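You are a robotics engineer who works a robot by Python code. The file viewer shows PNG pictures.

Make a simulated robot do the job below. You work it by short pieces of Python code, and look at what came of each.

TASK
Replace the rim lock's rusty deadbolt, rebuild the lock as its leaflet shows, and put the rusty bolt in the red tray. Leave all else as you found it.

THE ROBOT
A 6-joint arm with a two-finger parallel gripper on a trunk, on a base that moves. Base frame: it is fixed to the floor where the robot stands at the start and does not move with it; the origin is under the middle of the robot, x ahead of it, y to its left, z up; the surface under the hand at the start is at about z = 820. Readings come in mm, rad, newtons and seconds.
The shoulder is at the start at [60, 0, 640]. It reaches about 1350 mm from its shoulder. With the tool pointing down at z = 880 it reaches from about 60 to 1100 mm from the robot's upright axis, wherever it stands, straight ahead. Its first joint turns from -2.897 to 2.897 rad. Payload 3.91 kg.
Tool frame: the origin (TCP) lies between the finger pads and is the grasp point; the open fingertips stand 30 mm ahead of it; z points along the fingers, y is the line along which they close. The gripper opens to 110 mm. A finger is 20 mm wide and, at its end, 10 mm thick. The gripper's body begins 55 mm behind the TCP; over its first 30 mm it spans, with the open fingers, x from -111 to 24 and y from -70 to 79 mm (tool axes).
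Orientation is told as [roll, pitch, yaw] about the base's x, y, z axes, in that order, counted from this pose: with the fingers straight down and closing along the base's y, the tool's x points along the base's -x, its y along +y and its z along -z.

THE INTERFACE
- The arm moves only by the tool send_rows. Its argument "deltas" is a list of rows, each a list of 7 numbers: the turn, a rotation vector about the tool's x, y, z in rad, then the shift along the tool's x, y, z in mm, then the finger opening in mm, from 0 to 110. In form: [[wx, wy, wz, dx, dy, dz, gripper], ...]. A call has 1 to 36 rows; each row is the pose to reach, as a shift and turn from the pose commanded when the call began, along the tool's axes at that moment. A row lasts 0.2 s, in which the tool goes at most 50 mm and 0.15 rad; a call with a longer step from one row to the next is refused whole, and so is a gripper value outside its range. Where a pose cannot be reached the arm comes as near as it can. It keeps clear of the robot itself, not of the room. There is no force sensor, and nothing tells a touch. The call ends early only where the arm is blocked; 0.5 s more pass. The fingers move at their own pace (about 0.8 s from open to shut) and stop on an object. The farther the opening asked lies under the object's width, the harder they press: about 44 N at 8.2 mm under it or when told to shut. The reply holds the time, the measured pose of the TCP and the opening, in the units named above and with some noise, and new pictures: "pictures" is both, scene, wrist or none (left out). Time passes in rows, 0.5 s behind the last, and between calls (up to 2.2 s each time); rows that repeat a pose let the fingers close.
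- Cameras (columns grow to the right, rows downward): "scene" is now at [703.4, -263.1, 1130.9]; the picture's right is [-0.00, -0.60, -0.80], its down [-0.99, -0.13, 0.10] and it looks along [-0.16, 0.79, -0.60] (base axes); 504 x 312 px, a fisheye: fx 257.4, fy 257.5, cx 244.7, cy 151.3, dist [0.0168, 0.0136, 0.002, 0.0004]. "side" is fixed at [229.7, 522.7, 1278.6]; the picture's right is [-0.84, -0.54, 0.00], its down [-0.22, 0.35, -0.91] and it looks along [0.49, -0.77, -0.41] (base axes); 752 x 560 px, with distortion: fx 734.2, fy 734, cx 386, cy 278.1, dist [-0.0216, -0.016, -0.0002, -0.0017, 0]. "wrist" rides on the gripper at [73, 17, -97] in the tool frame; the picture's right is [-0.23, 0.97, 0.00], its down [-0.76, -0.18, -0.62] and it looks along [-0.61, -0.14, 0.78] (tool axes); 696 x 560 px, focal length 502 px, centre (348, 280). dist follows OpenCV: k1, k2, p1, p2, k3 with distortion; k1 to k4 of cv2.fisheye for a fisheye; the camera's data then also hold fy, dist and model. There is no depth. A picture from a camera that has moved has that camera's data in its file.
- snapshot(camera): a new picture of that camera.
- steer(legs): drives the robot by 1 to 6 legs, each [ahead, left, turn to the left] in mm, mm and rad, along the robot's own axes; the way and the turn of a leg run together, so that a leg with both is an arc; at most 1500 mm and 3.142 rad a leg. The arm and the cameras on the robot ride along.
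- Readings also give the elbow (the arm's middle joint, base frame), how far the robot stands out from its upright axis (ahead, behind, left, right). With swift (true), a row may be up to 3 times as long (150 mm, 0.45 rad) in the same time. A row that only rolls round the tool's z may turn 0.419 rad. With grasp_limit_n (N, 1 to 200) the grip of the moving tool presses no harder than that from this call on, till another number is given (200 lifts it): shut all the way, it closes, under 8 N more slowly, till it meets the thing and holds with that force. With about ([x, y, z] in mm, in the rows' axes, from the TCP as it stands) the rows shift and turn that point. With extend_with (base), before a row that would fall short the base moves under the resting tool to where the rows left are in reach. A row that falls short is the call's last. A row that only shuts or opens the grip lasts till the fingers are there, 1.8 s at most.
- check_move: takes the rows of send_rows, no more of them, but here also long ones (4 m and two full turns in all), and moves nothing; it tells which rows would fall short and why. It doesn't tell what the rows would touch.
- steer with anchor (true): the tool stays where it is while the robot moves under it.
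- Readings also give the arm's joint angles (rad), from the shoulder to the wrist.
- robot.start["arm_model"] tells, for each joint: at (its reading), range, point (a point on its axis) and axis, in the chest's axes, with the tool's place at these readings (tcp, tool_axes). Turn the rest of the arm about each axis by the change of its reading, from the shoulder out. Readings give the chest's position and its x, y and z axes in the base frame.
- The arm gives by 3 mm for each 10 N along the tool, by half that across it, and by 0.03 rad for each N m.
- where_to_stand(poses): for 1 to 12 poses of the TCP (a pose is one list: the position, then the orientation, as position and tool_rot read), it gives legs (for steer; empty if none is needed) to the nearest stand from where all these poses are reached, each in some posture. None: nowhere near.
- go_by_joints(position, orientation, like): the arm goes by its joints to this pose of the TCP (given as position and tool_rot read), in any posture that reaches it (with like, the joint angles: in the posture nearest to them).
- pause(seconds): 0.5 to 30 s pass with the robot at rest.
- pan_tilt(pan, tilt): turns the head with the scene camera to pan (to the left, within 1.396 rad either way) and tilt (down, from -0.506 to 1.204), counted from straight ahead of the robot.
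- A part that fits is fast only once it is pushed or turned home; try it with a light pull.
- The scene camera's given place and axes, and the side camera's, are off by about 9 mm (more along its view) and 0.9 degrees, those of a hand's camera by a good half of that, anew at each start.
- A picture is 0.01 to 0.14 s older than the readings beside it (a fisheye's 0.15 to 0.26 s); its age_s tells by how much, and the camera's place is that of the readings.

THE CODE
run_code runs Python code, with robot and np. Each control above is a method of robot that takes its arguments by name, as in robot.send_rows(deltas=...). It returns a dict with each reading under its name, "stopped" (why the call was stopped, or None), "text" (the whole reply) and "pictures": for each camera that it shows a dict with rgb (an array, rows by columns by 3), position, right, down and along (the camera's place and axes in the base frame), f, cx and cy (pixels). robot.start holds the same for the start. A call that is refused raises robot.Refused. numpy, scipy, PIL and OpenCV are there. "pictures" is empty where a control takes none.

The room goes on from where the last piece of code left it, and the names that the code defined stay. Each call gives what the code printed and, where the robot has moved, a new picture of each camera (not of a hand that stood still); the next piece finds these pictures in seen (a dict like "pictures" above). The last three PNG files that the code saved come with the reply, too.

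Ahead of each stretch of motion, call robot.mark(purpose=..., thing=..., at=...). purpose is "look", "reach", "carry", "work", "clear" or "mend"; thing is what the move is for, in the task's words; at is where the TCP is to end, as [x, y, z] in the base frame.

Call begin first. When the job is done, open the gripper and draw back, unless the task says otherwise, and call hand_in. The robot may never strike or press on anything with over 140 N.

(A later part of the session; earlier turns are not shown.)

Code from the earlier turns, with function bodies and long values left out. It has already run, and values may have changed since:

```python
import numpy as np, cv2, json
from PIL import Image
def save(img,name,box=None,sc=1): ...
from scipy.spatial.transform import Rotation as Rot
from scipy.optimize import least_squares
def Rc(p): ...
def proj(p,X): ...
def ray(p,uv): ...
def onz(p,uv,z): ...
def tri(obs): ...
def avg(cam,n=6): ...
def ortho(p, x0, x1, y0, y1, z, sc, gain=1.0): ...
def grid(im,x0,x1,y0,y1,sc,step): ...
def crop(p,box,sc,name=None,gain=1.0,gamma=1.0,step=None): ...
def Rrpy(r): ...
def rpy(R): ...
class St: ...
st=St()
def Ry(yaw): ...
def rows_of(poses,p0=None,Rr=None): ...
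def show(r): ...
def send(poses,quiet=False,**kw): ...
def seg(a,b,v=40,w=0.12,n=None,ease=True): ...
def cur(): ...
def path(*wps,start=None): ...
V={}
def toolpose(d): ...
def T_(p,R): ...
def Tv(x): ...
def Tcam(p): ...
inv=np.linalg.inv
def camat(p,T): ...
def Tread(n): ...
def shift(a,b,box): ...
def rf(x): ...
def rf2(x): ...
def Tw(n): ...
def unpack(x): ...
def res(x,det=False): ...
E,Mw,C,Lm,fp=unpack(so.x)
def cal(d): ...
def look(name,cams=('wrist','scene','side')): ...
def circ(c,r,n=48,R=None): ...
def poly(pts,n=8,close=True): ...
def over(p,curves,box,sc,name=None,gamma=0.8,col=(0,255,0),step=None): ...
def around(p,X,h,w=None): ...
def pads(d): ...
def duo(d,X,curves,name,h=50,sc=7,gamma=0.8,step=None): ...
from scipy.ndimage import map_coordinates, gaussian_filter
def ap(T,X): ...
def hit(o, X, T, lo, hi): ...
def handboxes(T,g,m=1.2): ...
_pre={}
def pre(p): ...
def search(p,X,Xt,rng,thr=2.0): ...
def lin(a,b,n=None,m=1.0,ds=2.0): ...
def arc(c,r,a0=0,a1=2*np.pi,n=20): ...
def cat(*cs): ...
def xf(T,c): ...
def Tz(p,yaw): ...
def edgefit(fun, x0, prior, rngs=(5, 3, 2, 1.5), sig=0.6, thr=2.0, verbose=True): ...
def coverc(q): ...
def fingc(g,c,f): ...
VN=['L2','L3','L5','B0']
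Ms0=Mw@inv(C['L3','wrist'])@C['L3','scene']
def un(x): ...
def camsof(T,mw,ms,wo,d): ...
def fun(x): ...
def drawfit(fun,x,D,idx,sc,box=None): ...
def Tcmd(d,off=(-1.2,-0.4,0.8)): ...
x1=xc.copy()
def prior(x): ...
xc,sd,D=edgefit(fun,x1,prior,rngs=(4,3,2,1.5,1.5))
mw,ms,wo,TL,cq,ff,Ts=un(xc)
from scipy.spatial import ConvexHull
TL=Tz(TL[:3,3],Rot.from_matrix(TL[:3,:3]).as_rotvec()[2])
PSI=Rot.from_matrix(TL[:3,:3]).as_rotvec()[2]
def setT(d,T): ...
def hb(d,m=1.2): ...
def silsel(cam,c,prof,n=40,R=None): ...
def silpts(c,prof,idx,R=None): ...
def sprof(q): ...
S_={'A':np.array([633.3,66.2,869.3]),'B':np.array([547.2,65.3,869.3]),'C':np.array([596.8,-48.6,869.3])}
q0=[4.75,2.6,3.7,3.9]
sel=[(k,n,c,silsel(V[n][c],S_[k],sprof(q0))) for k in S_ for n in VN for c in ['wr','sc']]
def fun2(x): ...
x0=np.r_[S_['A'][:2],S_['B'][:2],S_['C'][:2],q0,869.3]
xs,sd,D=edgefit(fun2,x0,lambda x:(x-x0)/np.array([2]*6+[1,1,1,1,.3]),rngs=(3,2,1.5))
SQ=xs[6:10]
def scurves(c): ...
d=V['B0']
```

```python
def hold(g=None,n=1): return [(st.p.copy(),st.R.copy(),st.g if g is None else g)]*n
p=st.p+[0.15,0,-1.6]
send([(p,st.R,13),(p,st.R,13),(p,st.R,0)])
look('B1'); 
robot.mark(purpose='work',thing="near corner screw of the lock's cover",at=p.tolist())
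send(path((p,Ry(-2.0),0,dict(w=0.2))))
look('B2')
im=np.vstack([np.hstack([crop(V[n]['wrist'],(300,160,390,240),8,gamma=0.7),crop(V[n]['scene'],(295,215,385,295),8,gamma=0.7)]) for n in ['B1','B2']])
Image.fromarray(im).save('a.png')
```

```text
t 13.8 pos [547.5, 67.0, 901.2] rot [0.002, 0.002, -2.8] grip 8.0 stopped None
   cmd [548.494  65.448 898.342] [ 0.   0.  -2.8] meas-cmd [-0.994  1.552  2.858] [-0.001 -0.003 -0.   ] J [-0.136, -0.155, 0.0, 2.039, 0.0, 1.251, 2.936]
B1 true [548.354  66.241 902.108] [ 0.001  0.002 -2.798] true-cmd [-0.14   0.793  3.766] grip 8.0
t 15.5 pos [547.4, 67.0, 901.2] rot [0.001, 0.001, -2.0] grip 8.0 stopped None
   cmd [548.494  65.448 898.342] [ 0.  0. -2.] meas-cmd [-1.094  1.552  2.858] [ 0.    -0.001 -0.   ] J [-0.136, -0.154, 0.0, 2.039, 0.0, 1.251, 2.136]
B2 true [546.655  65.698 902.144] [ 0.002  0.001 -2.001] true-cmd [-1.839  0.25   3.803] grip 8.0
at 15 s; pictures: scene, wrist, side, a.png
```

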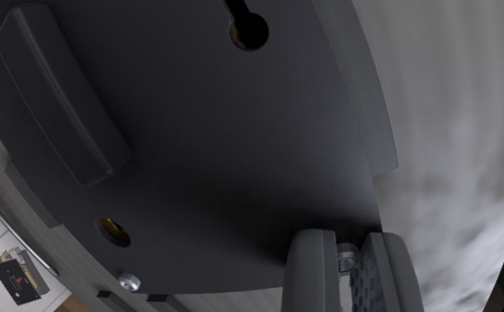

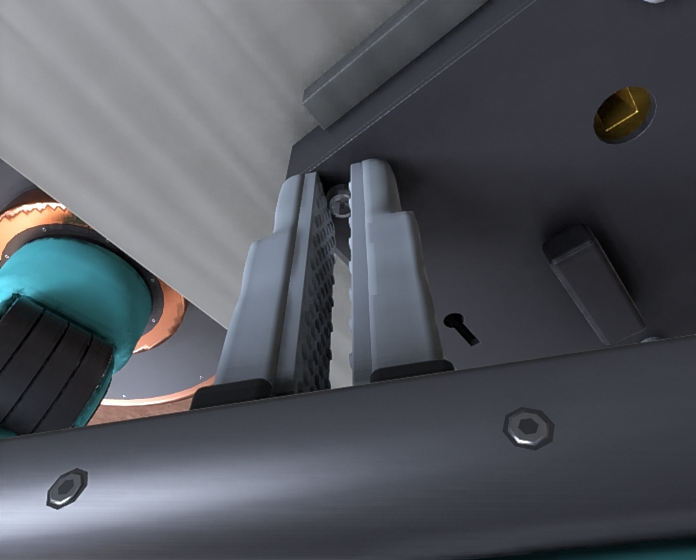

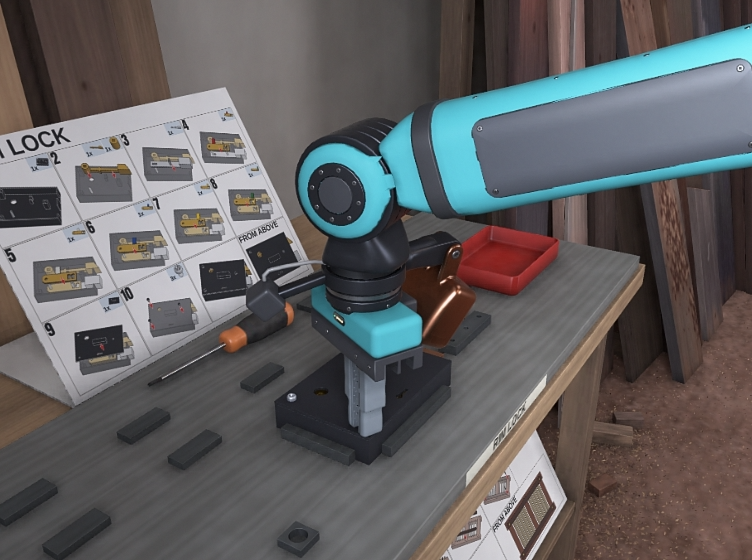

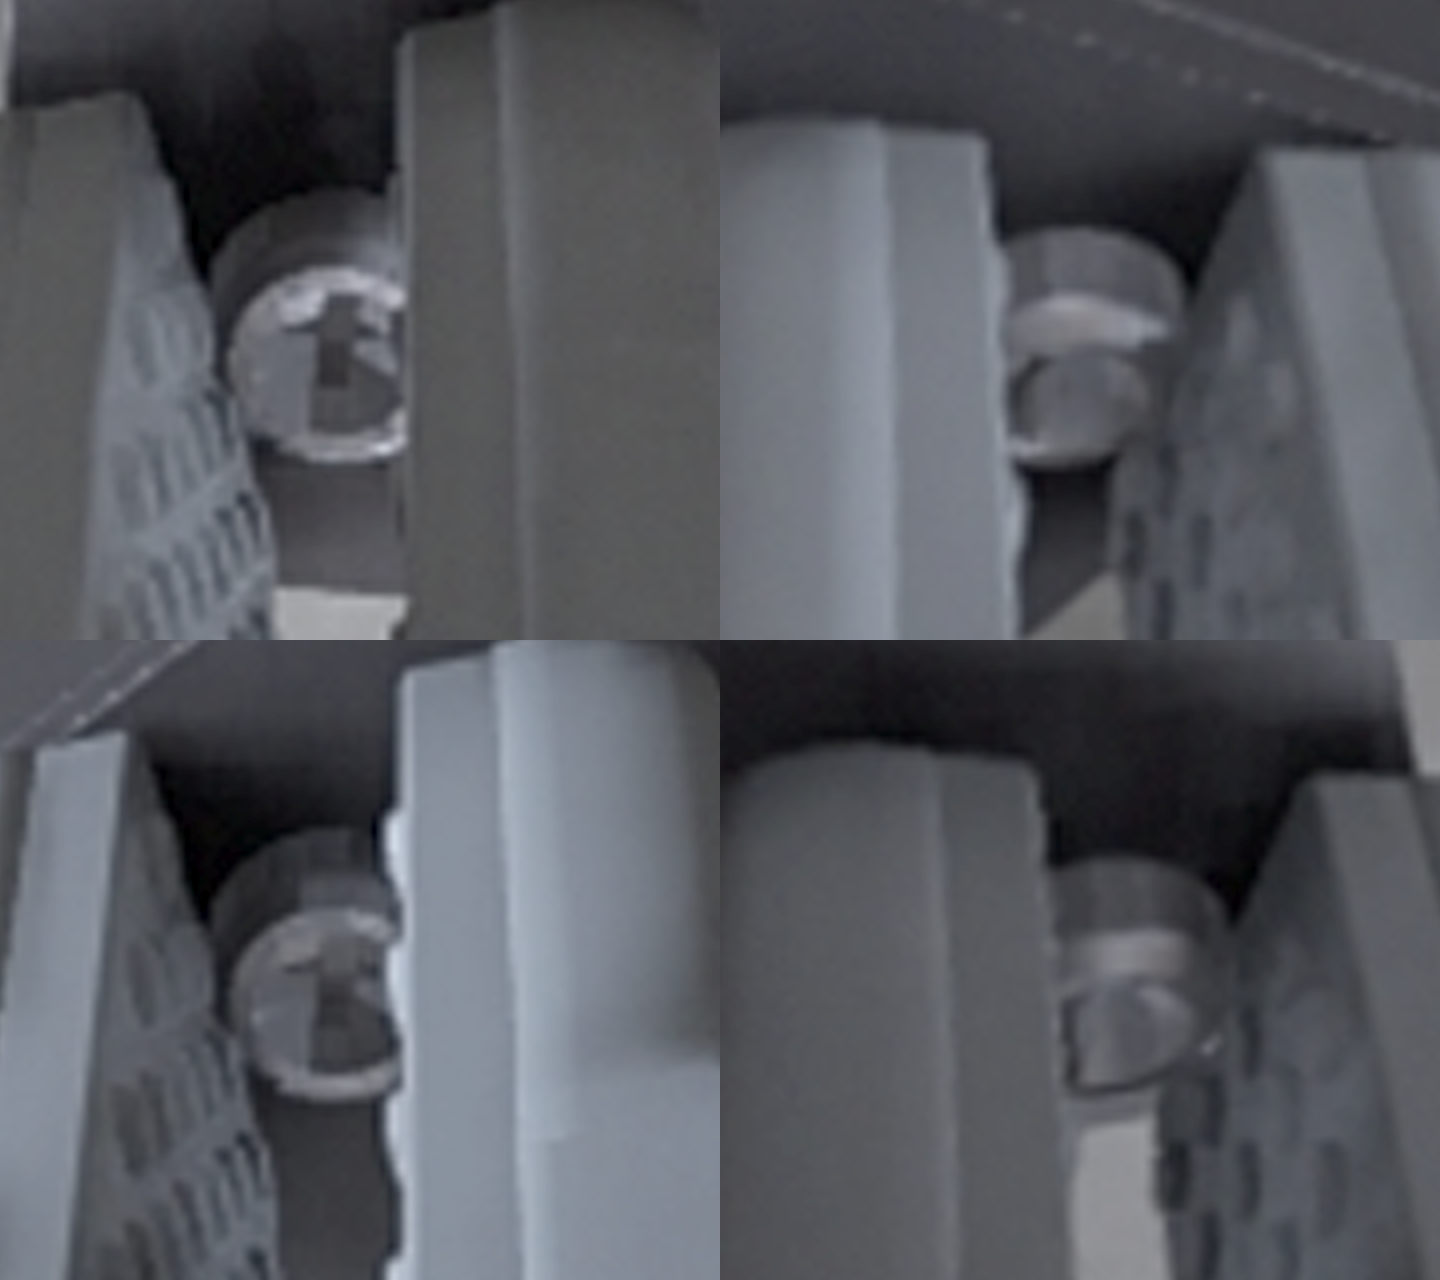

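```python
def yawof(R): 
    return float(np.arctan2(-R[1,0],-R[0,0]))
def roll(p0,p1,y0,y1,g0,g1=None,w=0.40):
    g1=g0 if g1 is None else g1
    n=int(np.ceil(abs(y1-y0)/w))+1
    wts=np.ones(n); wts[0]=wts[-1]=0.5 if n>2 else 1; t=np.cumsum(wts)/wts.sum()
    return [(np.array(p0)+(np.array(p1)-p0)*u,Ry(y0+(y1-y0)*u),g0+(g1-g0)*u) for u in t]
def rows_of(poses,p0=None,Rr=None):
    p0=st.p if p0 is None else p0; Rr=st.R if Rr is None else Rr
    out=[];prev=np.zeros(3)
    for p,R,g in poses:
        rv=Rot.from_matrix(Rr.T@R).as_rotvec(); a=np.linalg.norm(rv)
        if a>1e-6:
            alt=rv*(1-2*np.pi/a)
            if np.linalg.norm(alt-prev)<np.linalg.norm(rv-prev): rv=alt
        prev=rv; out.append([*map(float,rv),*map(float,Rr.T@(p-p0)),float(g)])
    return out
p0=st.p.copy(); p1=p0+[0,0,3.0]
ps=roll(p0+[0,0,2.0],p1,-2.0,3.08,0)
print(robot.check_move(deltas=rows_of(ps))['text'])
```

```text
every row is in reach
at 15 s; pictures: scene, wrist, side
```

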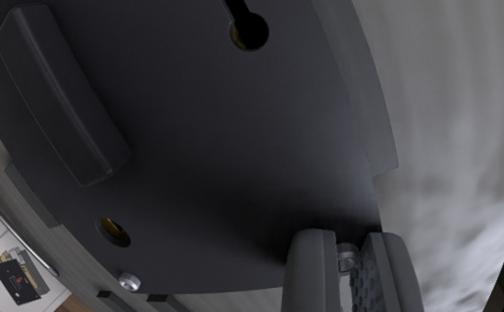

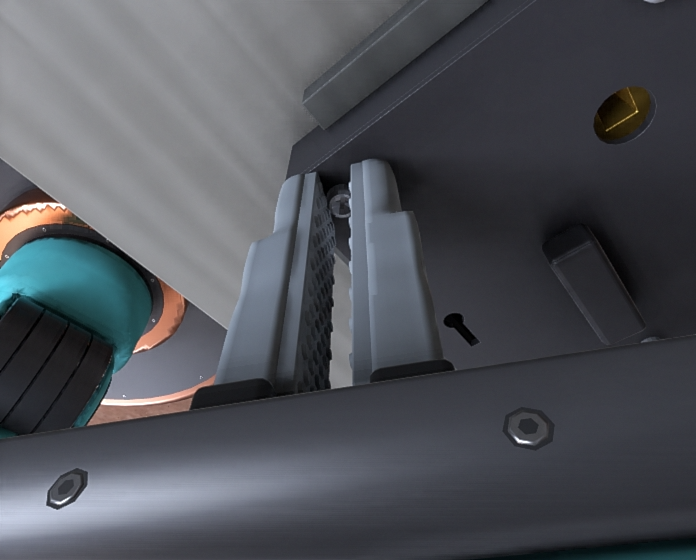

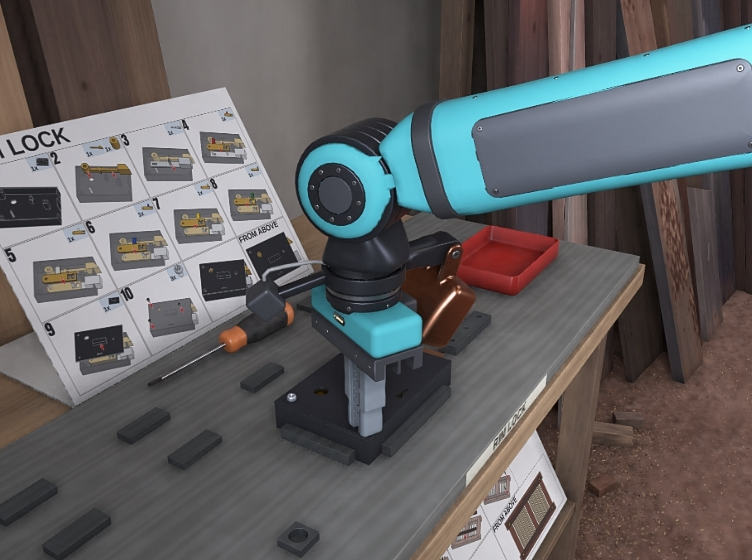

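```python
st.off=np.array([-1.2,-0.35,0.4])
COV=xf(TL,coverc(cq))
STAT={'cover':(COV,[(TL,(-8,-25,0),(8,25,11))])}
def loc(d,keys=None,rngs=(4,2.5,1.5),verbose=False,sdp=(.7,.7,1.0,.002,.002,.003),sc=True):
    keys=keys or list(STAT); T0=d['T']; cur_=cat(*[STAT[k][0] for k in keys]); bx=sum([STAT[k][1] for k in keys],[])+hb(d)
    def f(x):
        cs=camsof(T0@Tv(x),mw,ms,wo,d); return [(c,cur_,bx) for c in (cs if sc else cs[:1])]
    x,sd,D=edgefit(f,np.zeros(6),lambda x:x/np.array(sdp),rngs=rngs,verbose=verbose)
    setT(d,T0@Tv(x)); d['fit']=(f,x,D)
    print('   loc',d['T'][:3,3],rpy(d['T'][:3,:3]),'true-cmd',d['T'][:3,3]-d['cmd'][0],'n',[int(e[2].sum()) for e in D])
    return d
def look(name,fit=True,**kw):
    d={c:robot.snapshot(camera=c)['pictures'][c] for c in ('wrist','scene','side')}
    d['cmd']=cur(); d['read']={k:v for k,v in st.last.items() if k!='pictures'}
    T=T_(st.p+st.off,st.R@Rot.from_rotvec([0,0.001,0.002]).as_matrix()); T[2,3]=d['read']['position'][2]
    d['si']=camat(d['side'],Tcam(d['side'])@E['side'])
    V[name]=setT(d,T)
    if fit: loc(d,**kw)
    return d
def grip_pic(names,fn='a.png'):
    im=np.vstack([np.hstack([crop(V[n]['wrist'],(300,155,390,235),7,gamma=0.7),crop(V[n]['scene'],(295,215,385,295),7,gamma=0.7)]) for n in names])
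    Image.fromarray(im).save(fn)
try: send(ps)
except robot.Refused as e: print('refused',e)
d=look('B3'); grip_pic(['B2','B3'])
```

```text
refused row 1 steps farther than a row can; nothing moved
   loc [547.714  65.18  900.072] [-0.001  0.001 -2.006] true-cmd [-0.78  -0.268  1.73 ] n [47, 80]
at 15 s; pictures: scene, wrist, side, a.png
```

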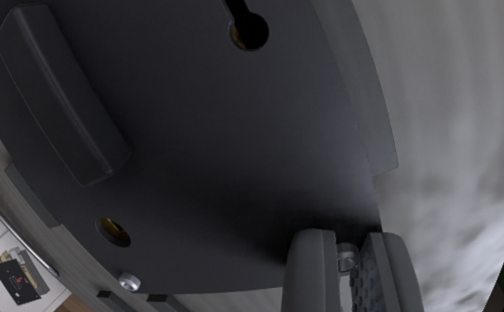

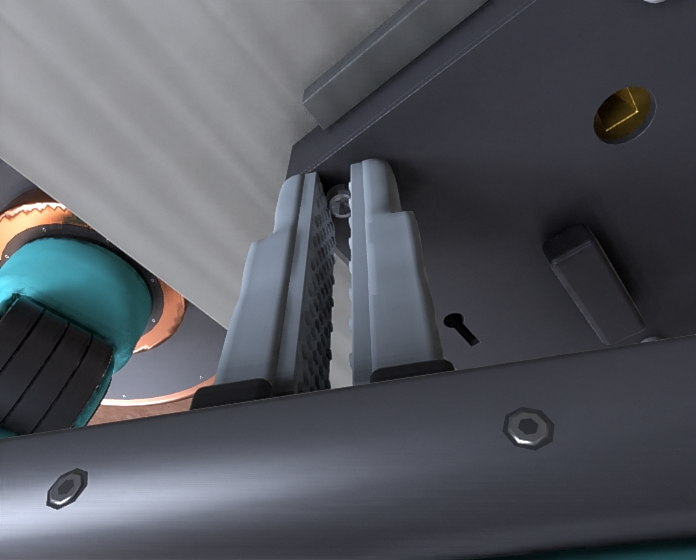

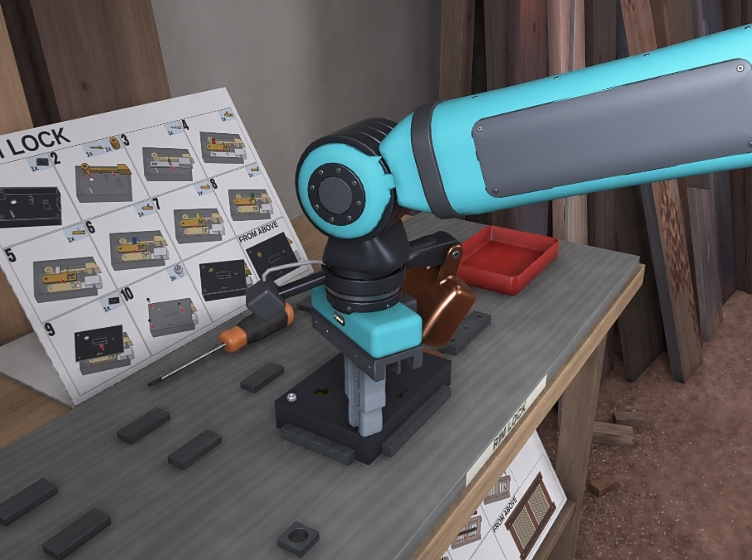

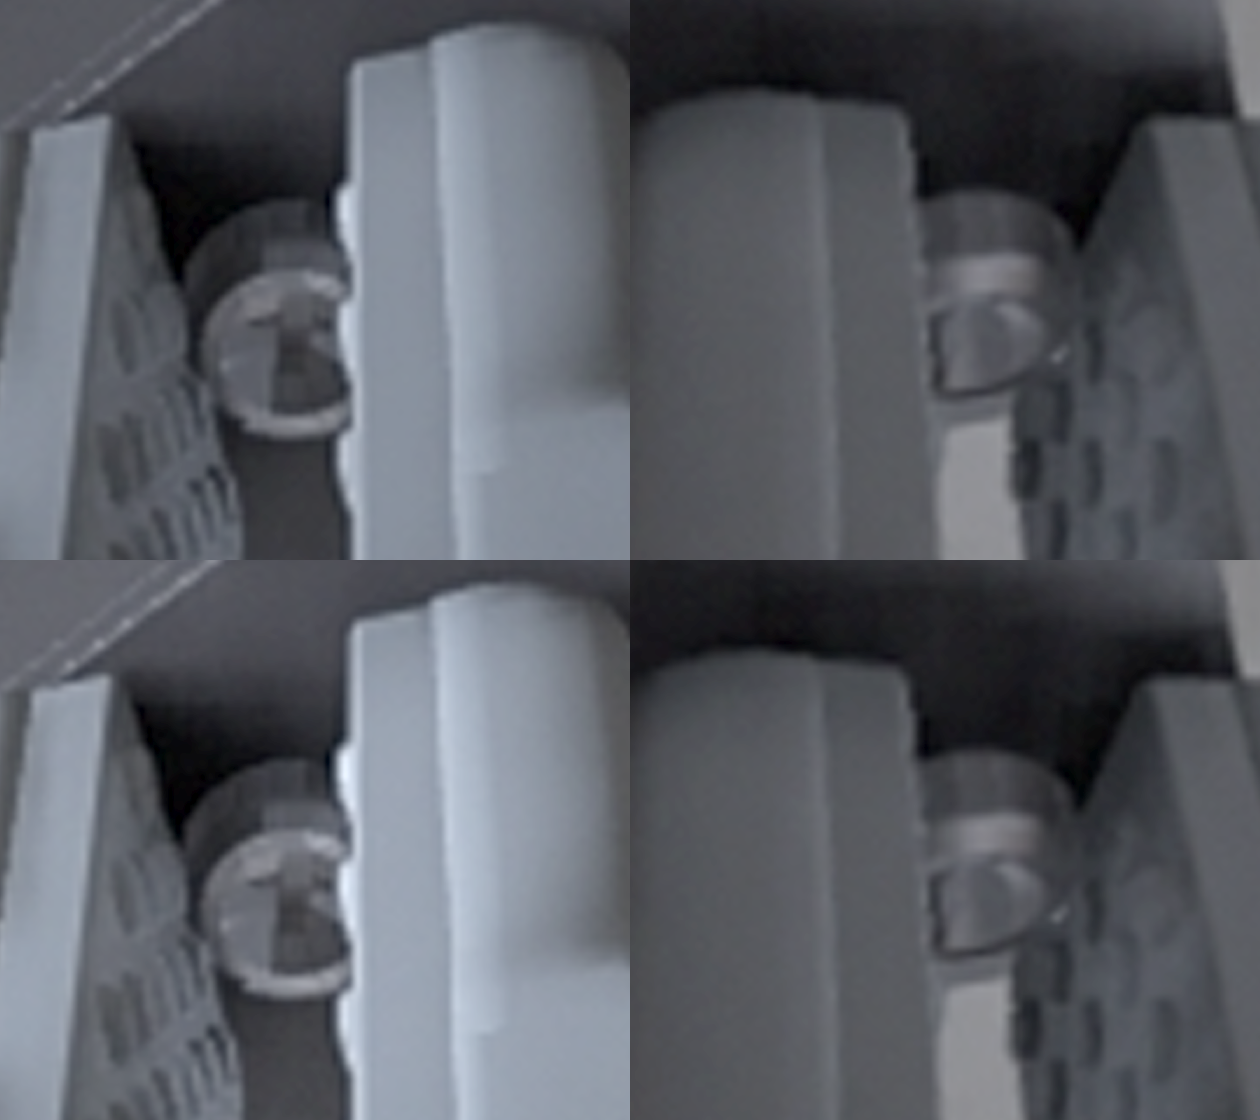

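```python
def roll(pa,pb,y0,y1,g,w=0.41,ga=None):
    # first row eases in and moves to pa, pure rolls follow, last row eases out and moves to pb
    sg=np.sign(y1-y0); a=y0+sg*0.14; b=y1-sg*0.14; n=int(np.ceil(abs(b-a)/w))
    return [(np.array(pa,float),Ry(a),g if ga is None else ga)]+[(np.array(pa,float),Ry(a+(b-a)*i/n),g) for i in range(1,n+1)]+[(np.array(pb,float),Ry(y1),g)]
send(roll(p0+[0,0,2.8],p0+[0,0,3.6],-2.0,3.08,0))
d=look('B3'); grip_pic(['B2','B3'])
```

```text
t 19.0 pos [546.8, 67.1, 901.5] rot [0.001, -0.003, 3.079] grip 8.0 stopped None
   cmd [548.494  65.448 901.942] [0.   0.   3.08] meas-cmd [-1.694  1.652 -0.442] [-0.001  0.003 -0.001] J [-0.138, -0.154, 0.0, 2.037, 0.0, 1.258, -2.941]
   loc [547.24   65.337 901.079] [0.001 0.006 3.076] true-cmd [-1.254 -0.111 -0.862] n [51, 100]
at 19 s; pictures: scene, wrist, side, a.png
```

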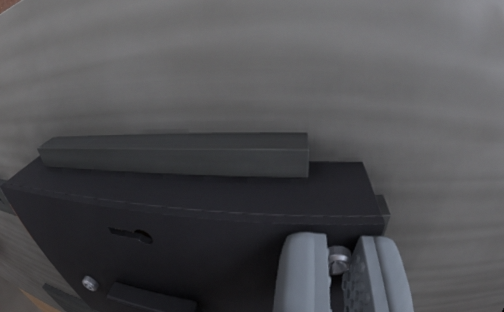

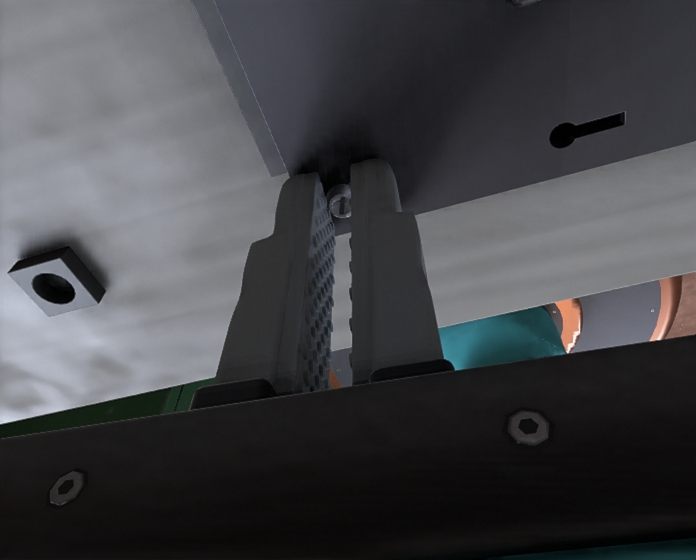

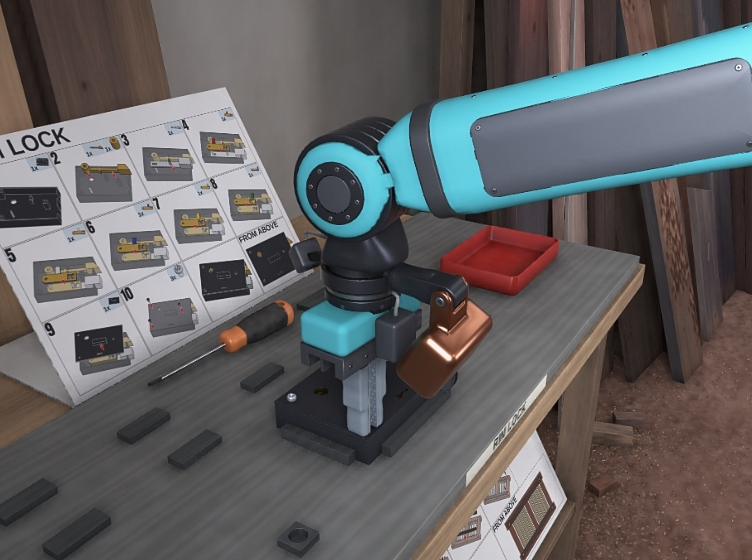

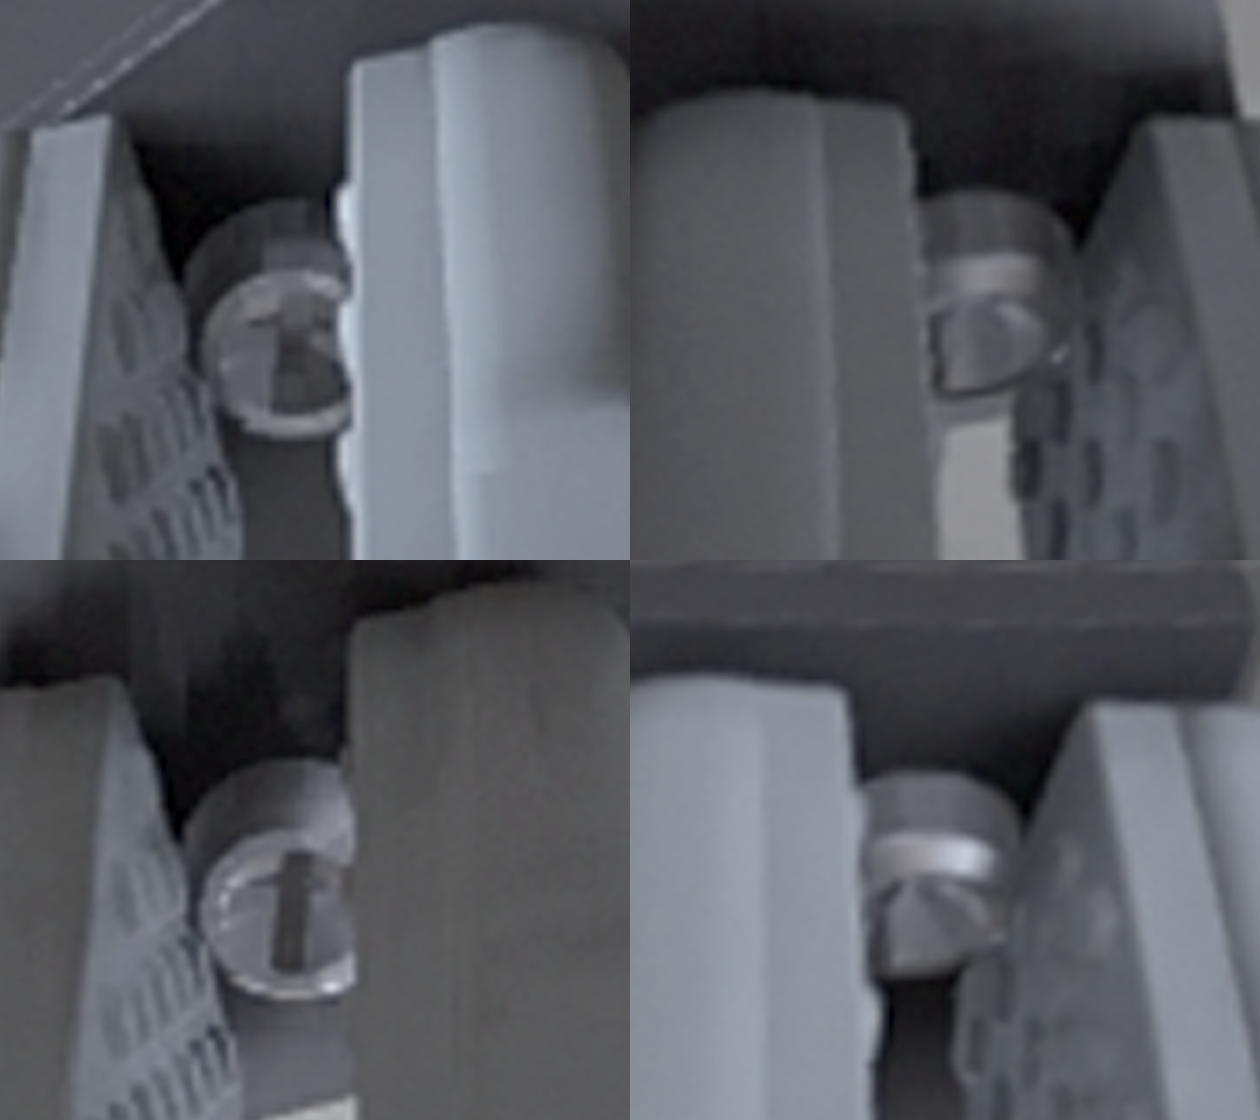

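```python
pB=st.p.copy(); pB[2]=901.3
send(hold(14)+roll(pB,pB,3.08,-2.8,14))
d=look('B4')
def fitscrew(d,c0,rngs=(3,2,1.5),sdp=(1,1,2),cams=('wr','sc'),m=0.6):
    c0=np.array(c0,float); sel=[(c,silsel(d[c],c0,sprof(SQ))) for c in cams]
    f=lambda x:[(d[c],silpts(x,sprof(SQ),idx),hb(d,m)) for c,idx in sel]
    x,sd,D=edgefit(f,c0,lambda x:(x-c0)/np.array(sdp),rngs=rngs,verbose=False)
    print('   screw',x,'in tool',ap(inv(d['T']),x)[0],'n',[int(e[2].sum()) for e in D]); return x
fitscrew(V['B0'],S_['B']); c=fitscrew(d,S_['B']+[0,0,.7])
grip_pic(['B0','B4']); duo(d,c,scurves(c),'b.png');
```

```text
t 23.3 pos [548.0, 66.0, 902.3] rot [0.004, 0.001, -2.802] grip 13.8 stopped None
   cmd [548.494  65.448 901.3  ] [ 0.   0.  -2.8] meas-cmd [-0.494  0.552  1.   ] [-0.003 -0.002 -0.002] J [-0.138, -0.155, 0.0, 2.037, -0.003, 1.255, 2.939]
   loc [547.288  64.918 901.778] [ 0.006  0.004 -2.799] true-cmd [-1.206 -0.53   0.478] n [53, 85]
   screw [547.427  65.112 869.081] in tool [ 0.12   0.2   32.248] n [41, 45]
   screw [547.423  65.274 869.833] in tool [ 0.122 -0.475 31.943] n [40, 39]
at 23 s; pictures: scene, wrist, side, a.png, b.png
```

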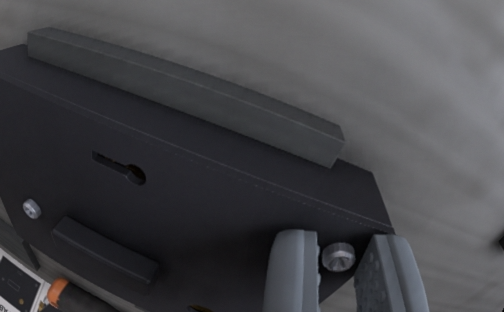

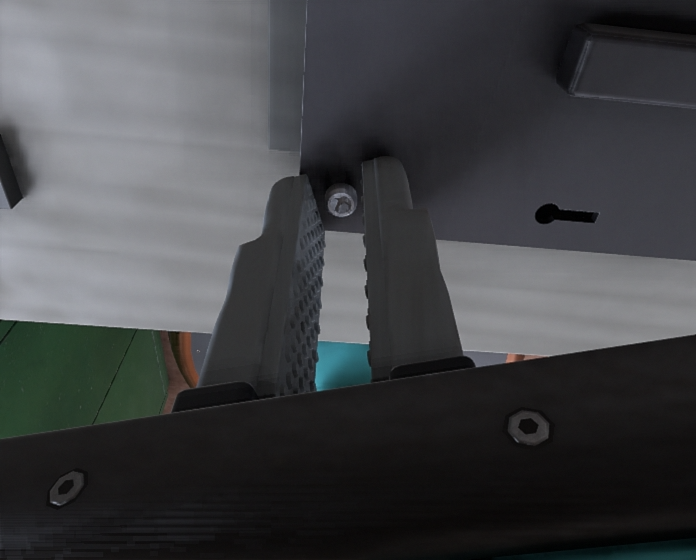

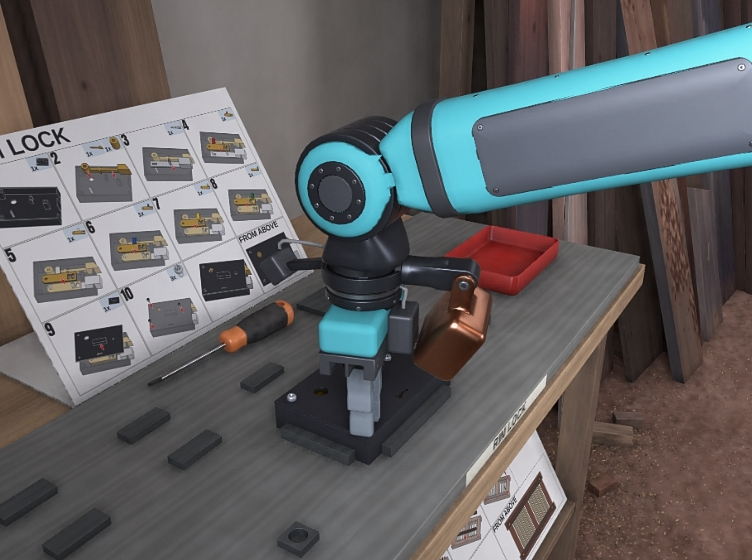

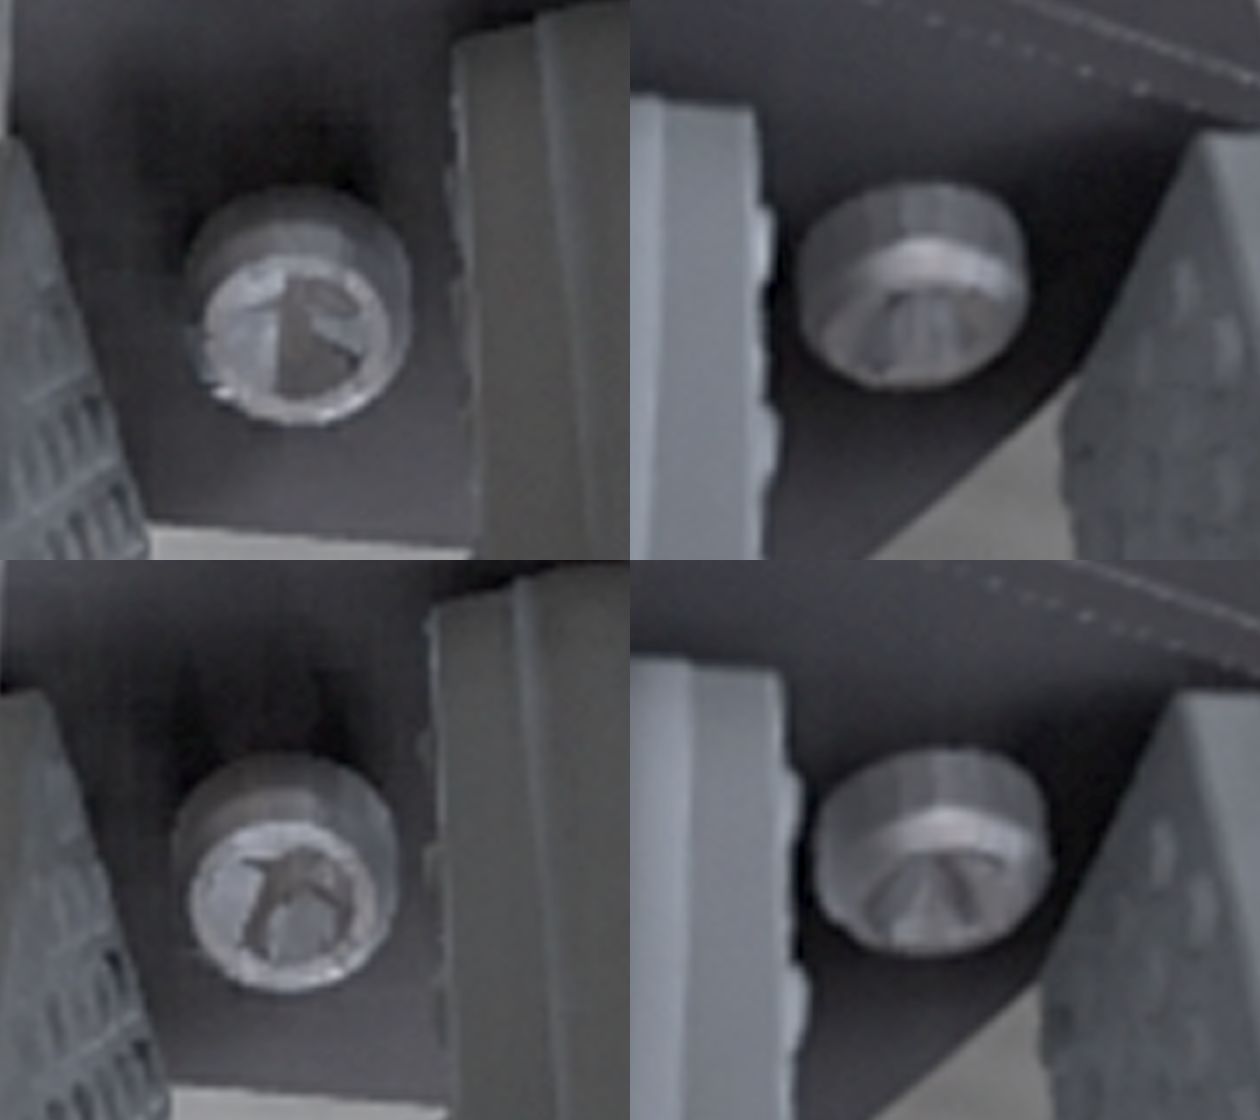

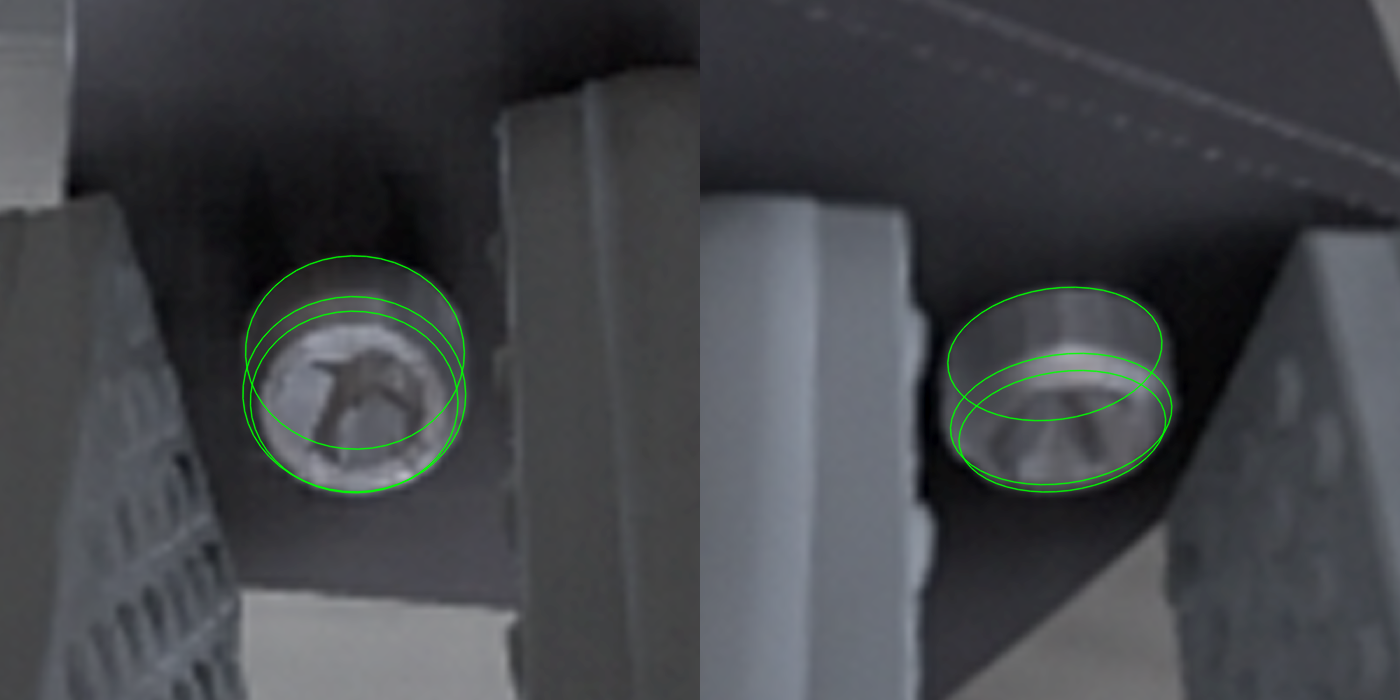

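```python
Y0,Y1=-2.8,3.08
def unstroke(p,y0,y1,pull=2.0):
    p=np.array(p,float)
    return [(st.p.copy(),st.R.copy(),0)]+roll(p+[0,0,0.5],p+[0,0,0.75+pull],y0,y1,0)
pB[1]+=0.2
send(unstroke(pB,Y0,Y1)); d=look('B5'); c=fitscrew(d,ap(d['T'],[0.1,0,31.9])[0])
```

```text
t 27.6 pos [547.2, 66.7, 903.8] rot [-0.002, -0.001, 3.081] grip 7.2 stopped None
   cmd [548.494  65.648 904.05 ] [0.   0.   3.08] meas-cmd [-1.294  1.052 -0.25 ] [0.002 0.001 0.001] J [-0.136, -0.155, 0.0, 2.035, 0.0, 1.258, -2.946]
   loc [547.22   65.327 902.647] [-0.001  0.005  3.08 ] true-cmd [-1.274 -0.321 -1.403] n [53, 105]
   screw [547.52   65.426 870.436] in tool [ 0.121 -0.098 32.213] n [12, 11]
at 28 s; pictures: scene, wrist, side
```

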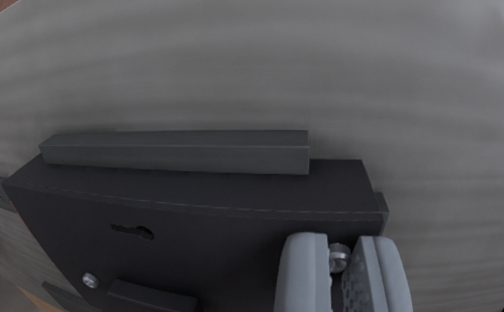

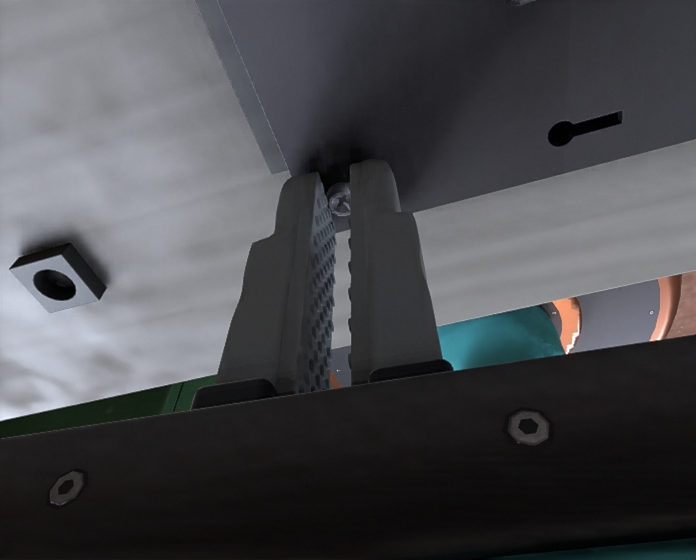

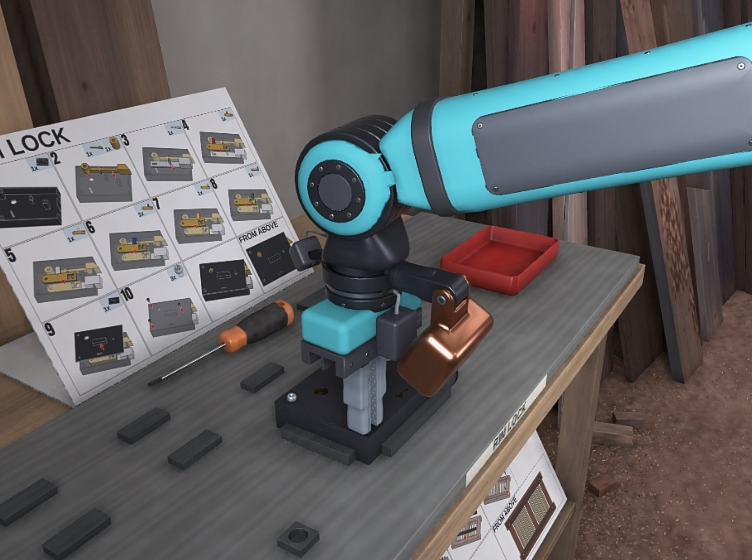

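```python
def unloop(pxy,k,nmax,y0,y1,name,gopen=14):
    # k strokes done so far
    for i in range(nmax):
        rise=0.75*k; z=max(901.3,901.3+rise-2.0); p=np.r_[pxy,z]
        ps=hold(gopen)+roll(p,p,y1,y0,gopen)+[(p,Ry(y0),0)]
        send(ps,quiet=True)
        send(roll(p+[0,0,0.5],p+[0,0,2.75],y0,y1,0)); k+=1
        d=look(name+str(k)); dz=d['T'][2,3]-st.p[2]
        print('stroke',k,'dz',round(dz,2))
        if dz>-0.6: break
    return k
kB=unloop(pB[:2],2,2,Y0,Y1,'Bs')
grip_pic(['B5','Bs%d'%kB])
```

```text
t 36.0 pos [547.7, 66.2, 903.1] rot [-0.002, -0.002, 3.078] grip 7.7 stopped None
   cmd [548.494  65.648 904.05 ] [0.   0.   3.08] meas-cmd [-0.794  0.552 -0.95 ] [ 0.002  0.002 -0.002] J [-0.136, -0.155, 0.0, 2.035, 0.002, 1.258, -2.943]
   loc [547.402  65.256 902.405] [-0.002  0.004  3.077] true-cmd [-1.092 -0.392 -1.645] n [53, 100]
stroke 3 dz -1.65
t 44.1 pos [546.5, 66.8, 903.5] rot [-0.004, 0.0, 3.08] grip 7.9 stopped None
   cmd [548.494  65.648 904.3  ] [0.   0.   3.08] meas-cmd [-1.994  1.152 -0.8  ] [ 0.004 -0.     0.   ] J [-0.136, -0.157, 0.0, 2.037, 0.002, 1.257, -2.944]
   loc [546.842  65.292 902.872] [-0.003  0.006  3.078] true-cmd [-1.652 -0.356 -1.428] n [53, 105]
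stroke 4 dz -1.43
at 44 s; pictures: scene, wrist, side, a.png
```

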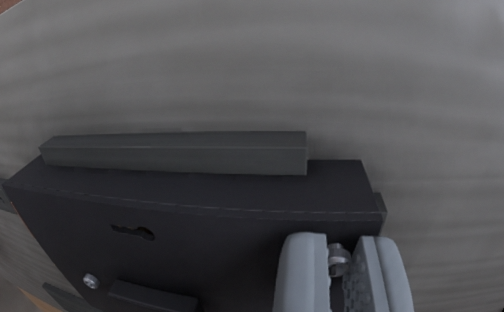

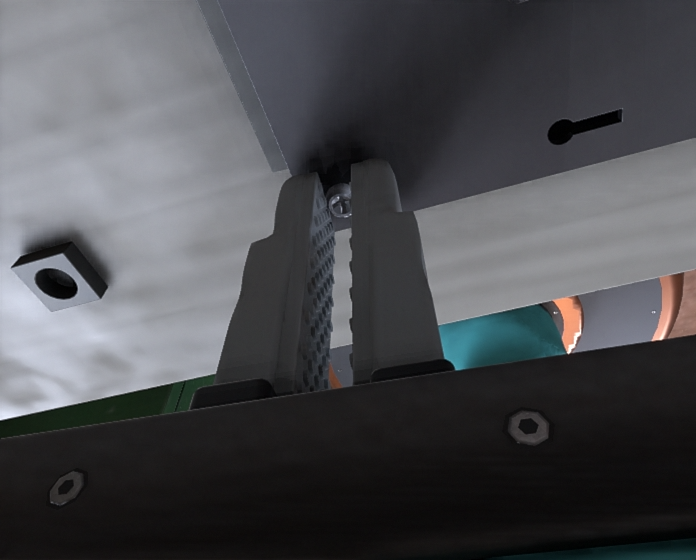

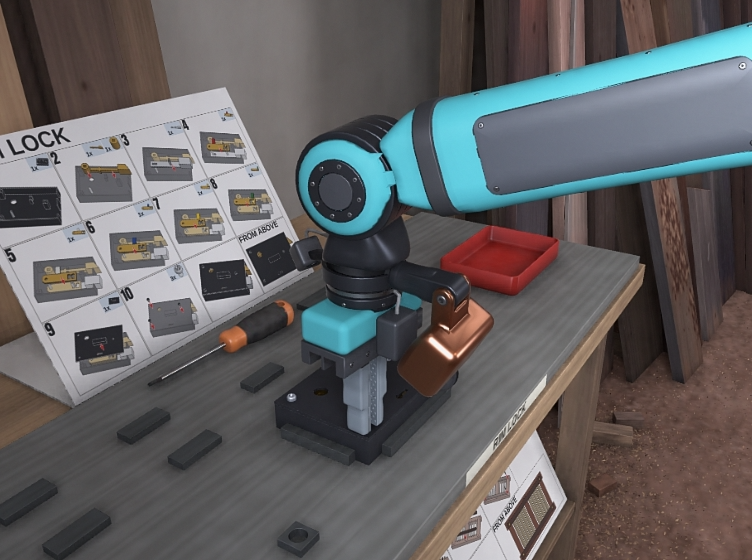

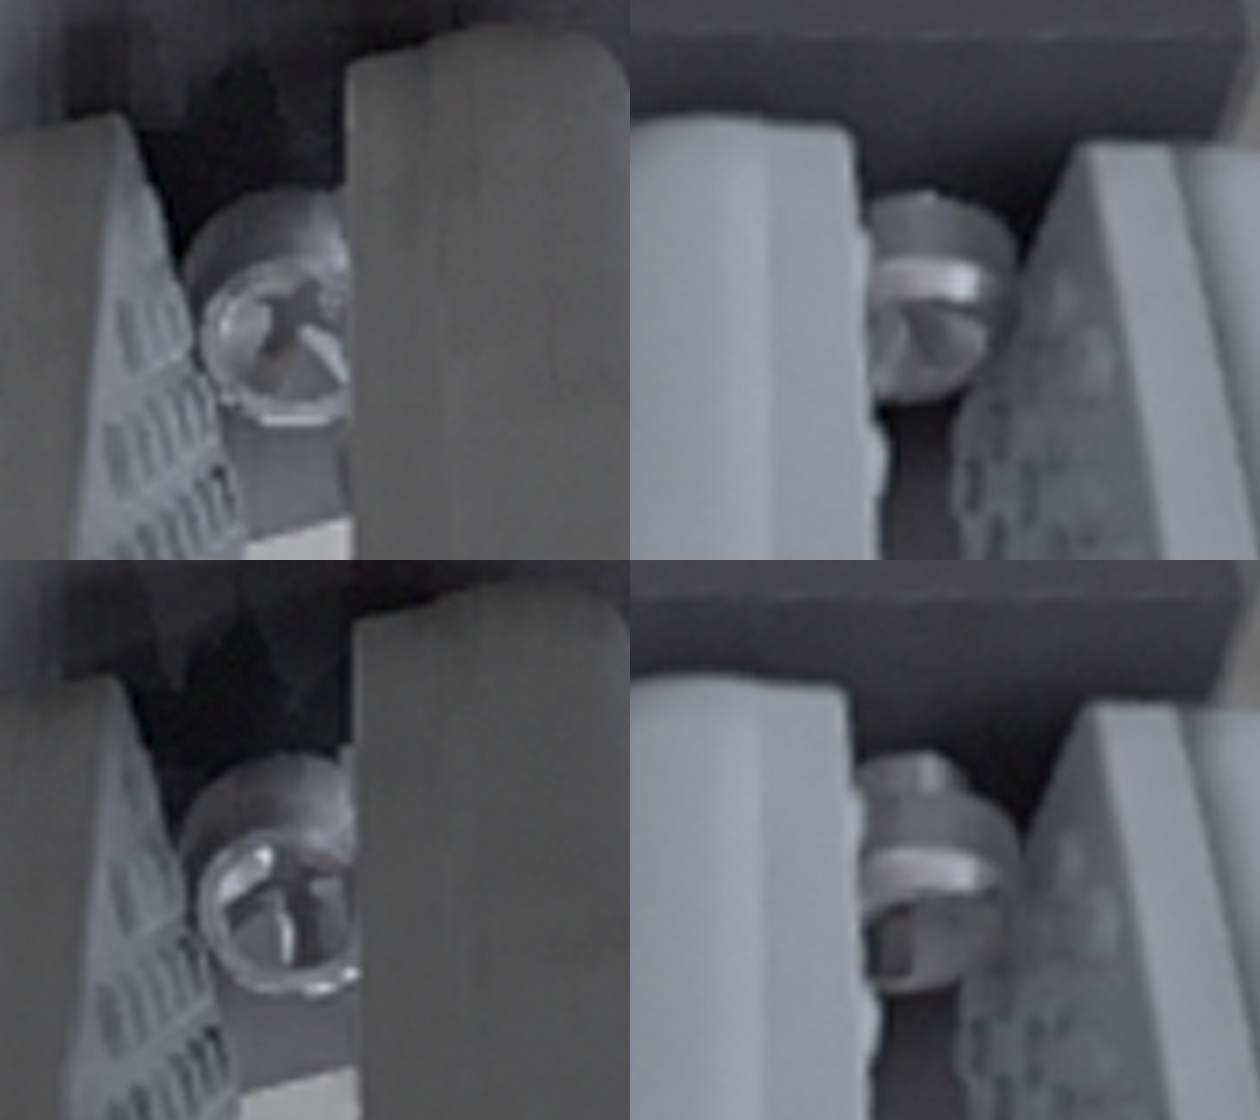

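```python
for n,z in [('B3',32),('B5',32.1),('Bs3',31.2),('Bs4',30.8)]:
    d=V[n]; fitscrew(d,ap(d['T'],[0.1,0,z])[0],m=-0.8)
kB=unloop(pB[:2],kB,2,Y0,Y1,'Bs')
for k in range(5,kB+1):
    d=V['Bs%d'%k]; fitscrew(d,ap(d['T'],[0.1,0,30.8])[0],m=-0.8)
grip_pic(['Bs5','Bs%d'%kB])
```

```text
screw [547.455  65.416 869.743] in tool [ 0.036 -0.121 31.337] n [29, 29]
   screw [547.492  65.374 870.425] in tool [ 0.096 -0.044 32.223] n [29, 26]
   screw [547.458  65.42  871.176] in tool [-0.094 -0.11  31.229] n [31, 18]
   screw [547.477  65.366 871.923] in tool [ 0.444 -0.034 30.953] n [30, 25]
t 52.6 pos [546.7, 66.9, 903.9] rot [-0.001, -0.002, 3.081] grip 7.4 stopped None
   cmd [548.494  65.648 905.05 ] [0.   0.   3.08] meas-cmd [-1.794  1.252 -1.15 ] [0.001 0.002 0.001] J [-0.138, -0.155, 0.0, 2.033, 0.0, 1.264, -2.943]
   loc [546.989  65.331 903.403] [-0.     0.004  3.079] true-cmd [-1.505 -0.317 -1.647] n [53, 105]
stroke 5 dz -1.65
t 60.8 pos [547.1, 68.4, 908.2] rot [0.0, -0.004, 3.081] grip 7.6 stopped None
   cmd [548.494  65.648 905.8  ] [0.   0.   3.08] meas-cmd [-1.394  2.752  2.4  ] [0.    0.004 0.001] J [-0.138, -0.155, 0.0, 2.028, 0.0, 1.271, -2.941]
   loc [548.528  65.44  908.079] [-0.01  -0.003  3.072] true-cmd [ 0.034 -0.208  2.279] n [54, 74]
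stroke 6 dz 2.28
   screw [547.681  65.107 872.614] in tool [ 0.582  0.183 30.791] n [28, 24]
   screw [548.698  65.787 877.092] in tool [ 0.242 -0.042 30.988] n [28, 23]
at 61 s; pictures: scene, wrist, side, a.png
```

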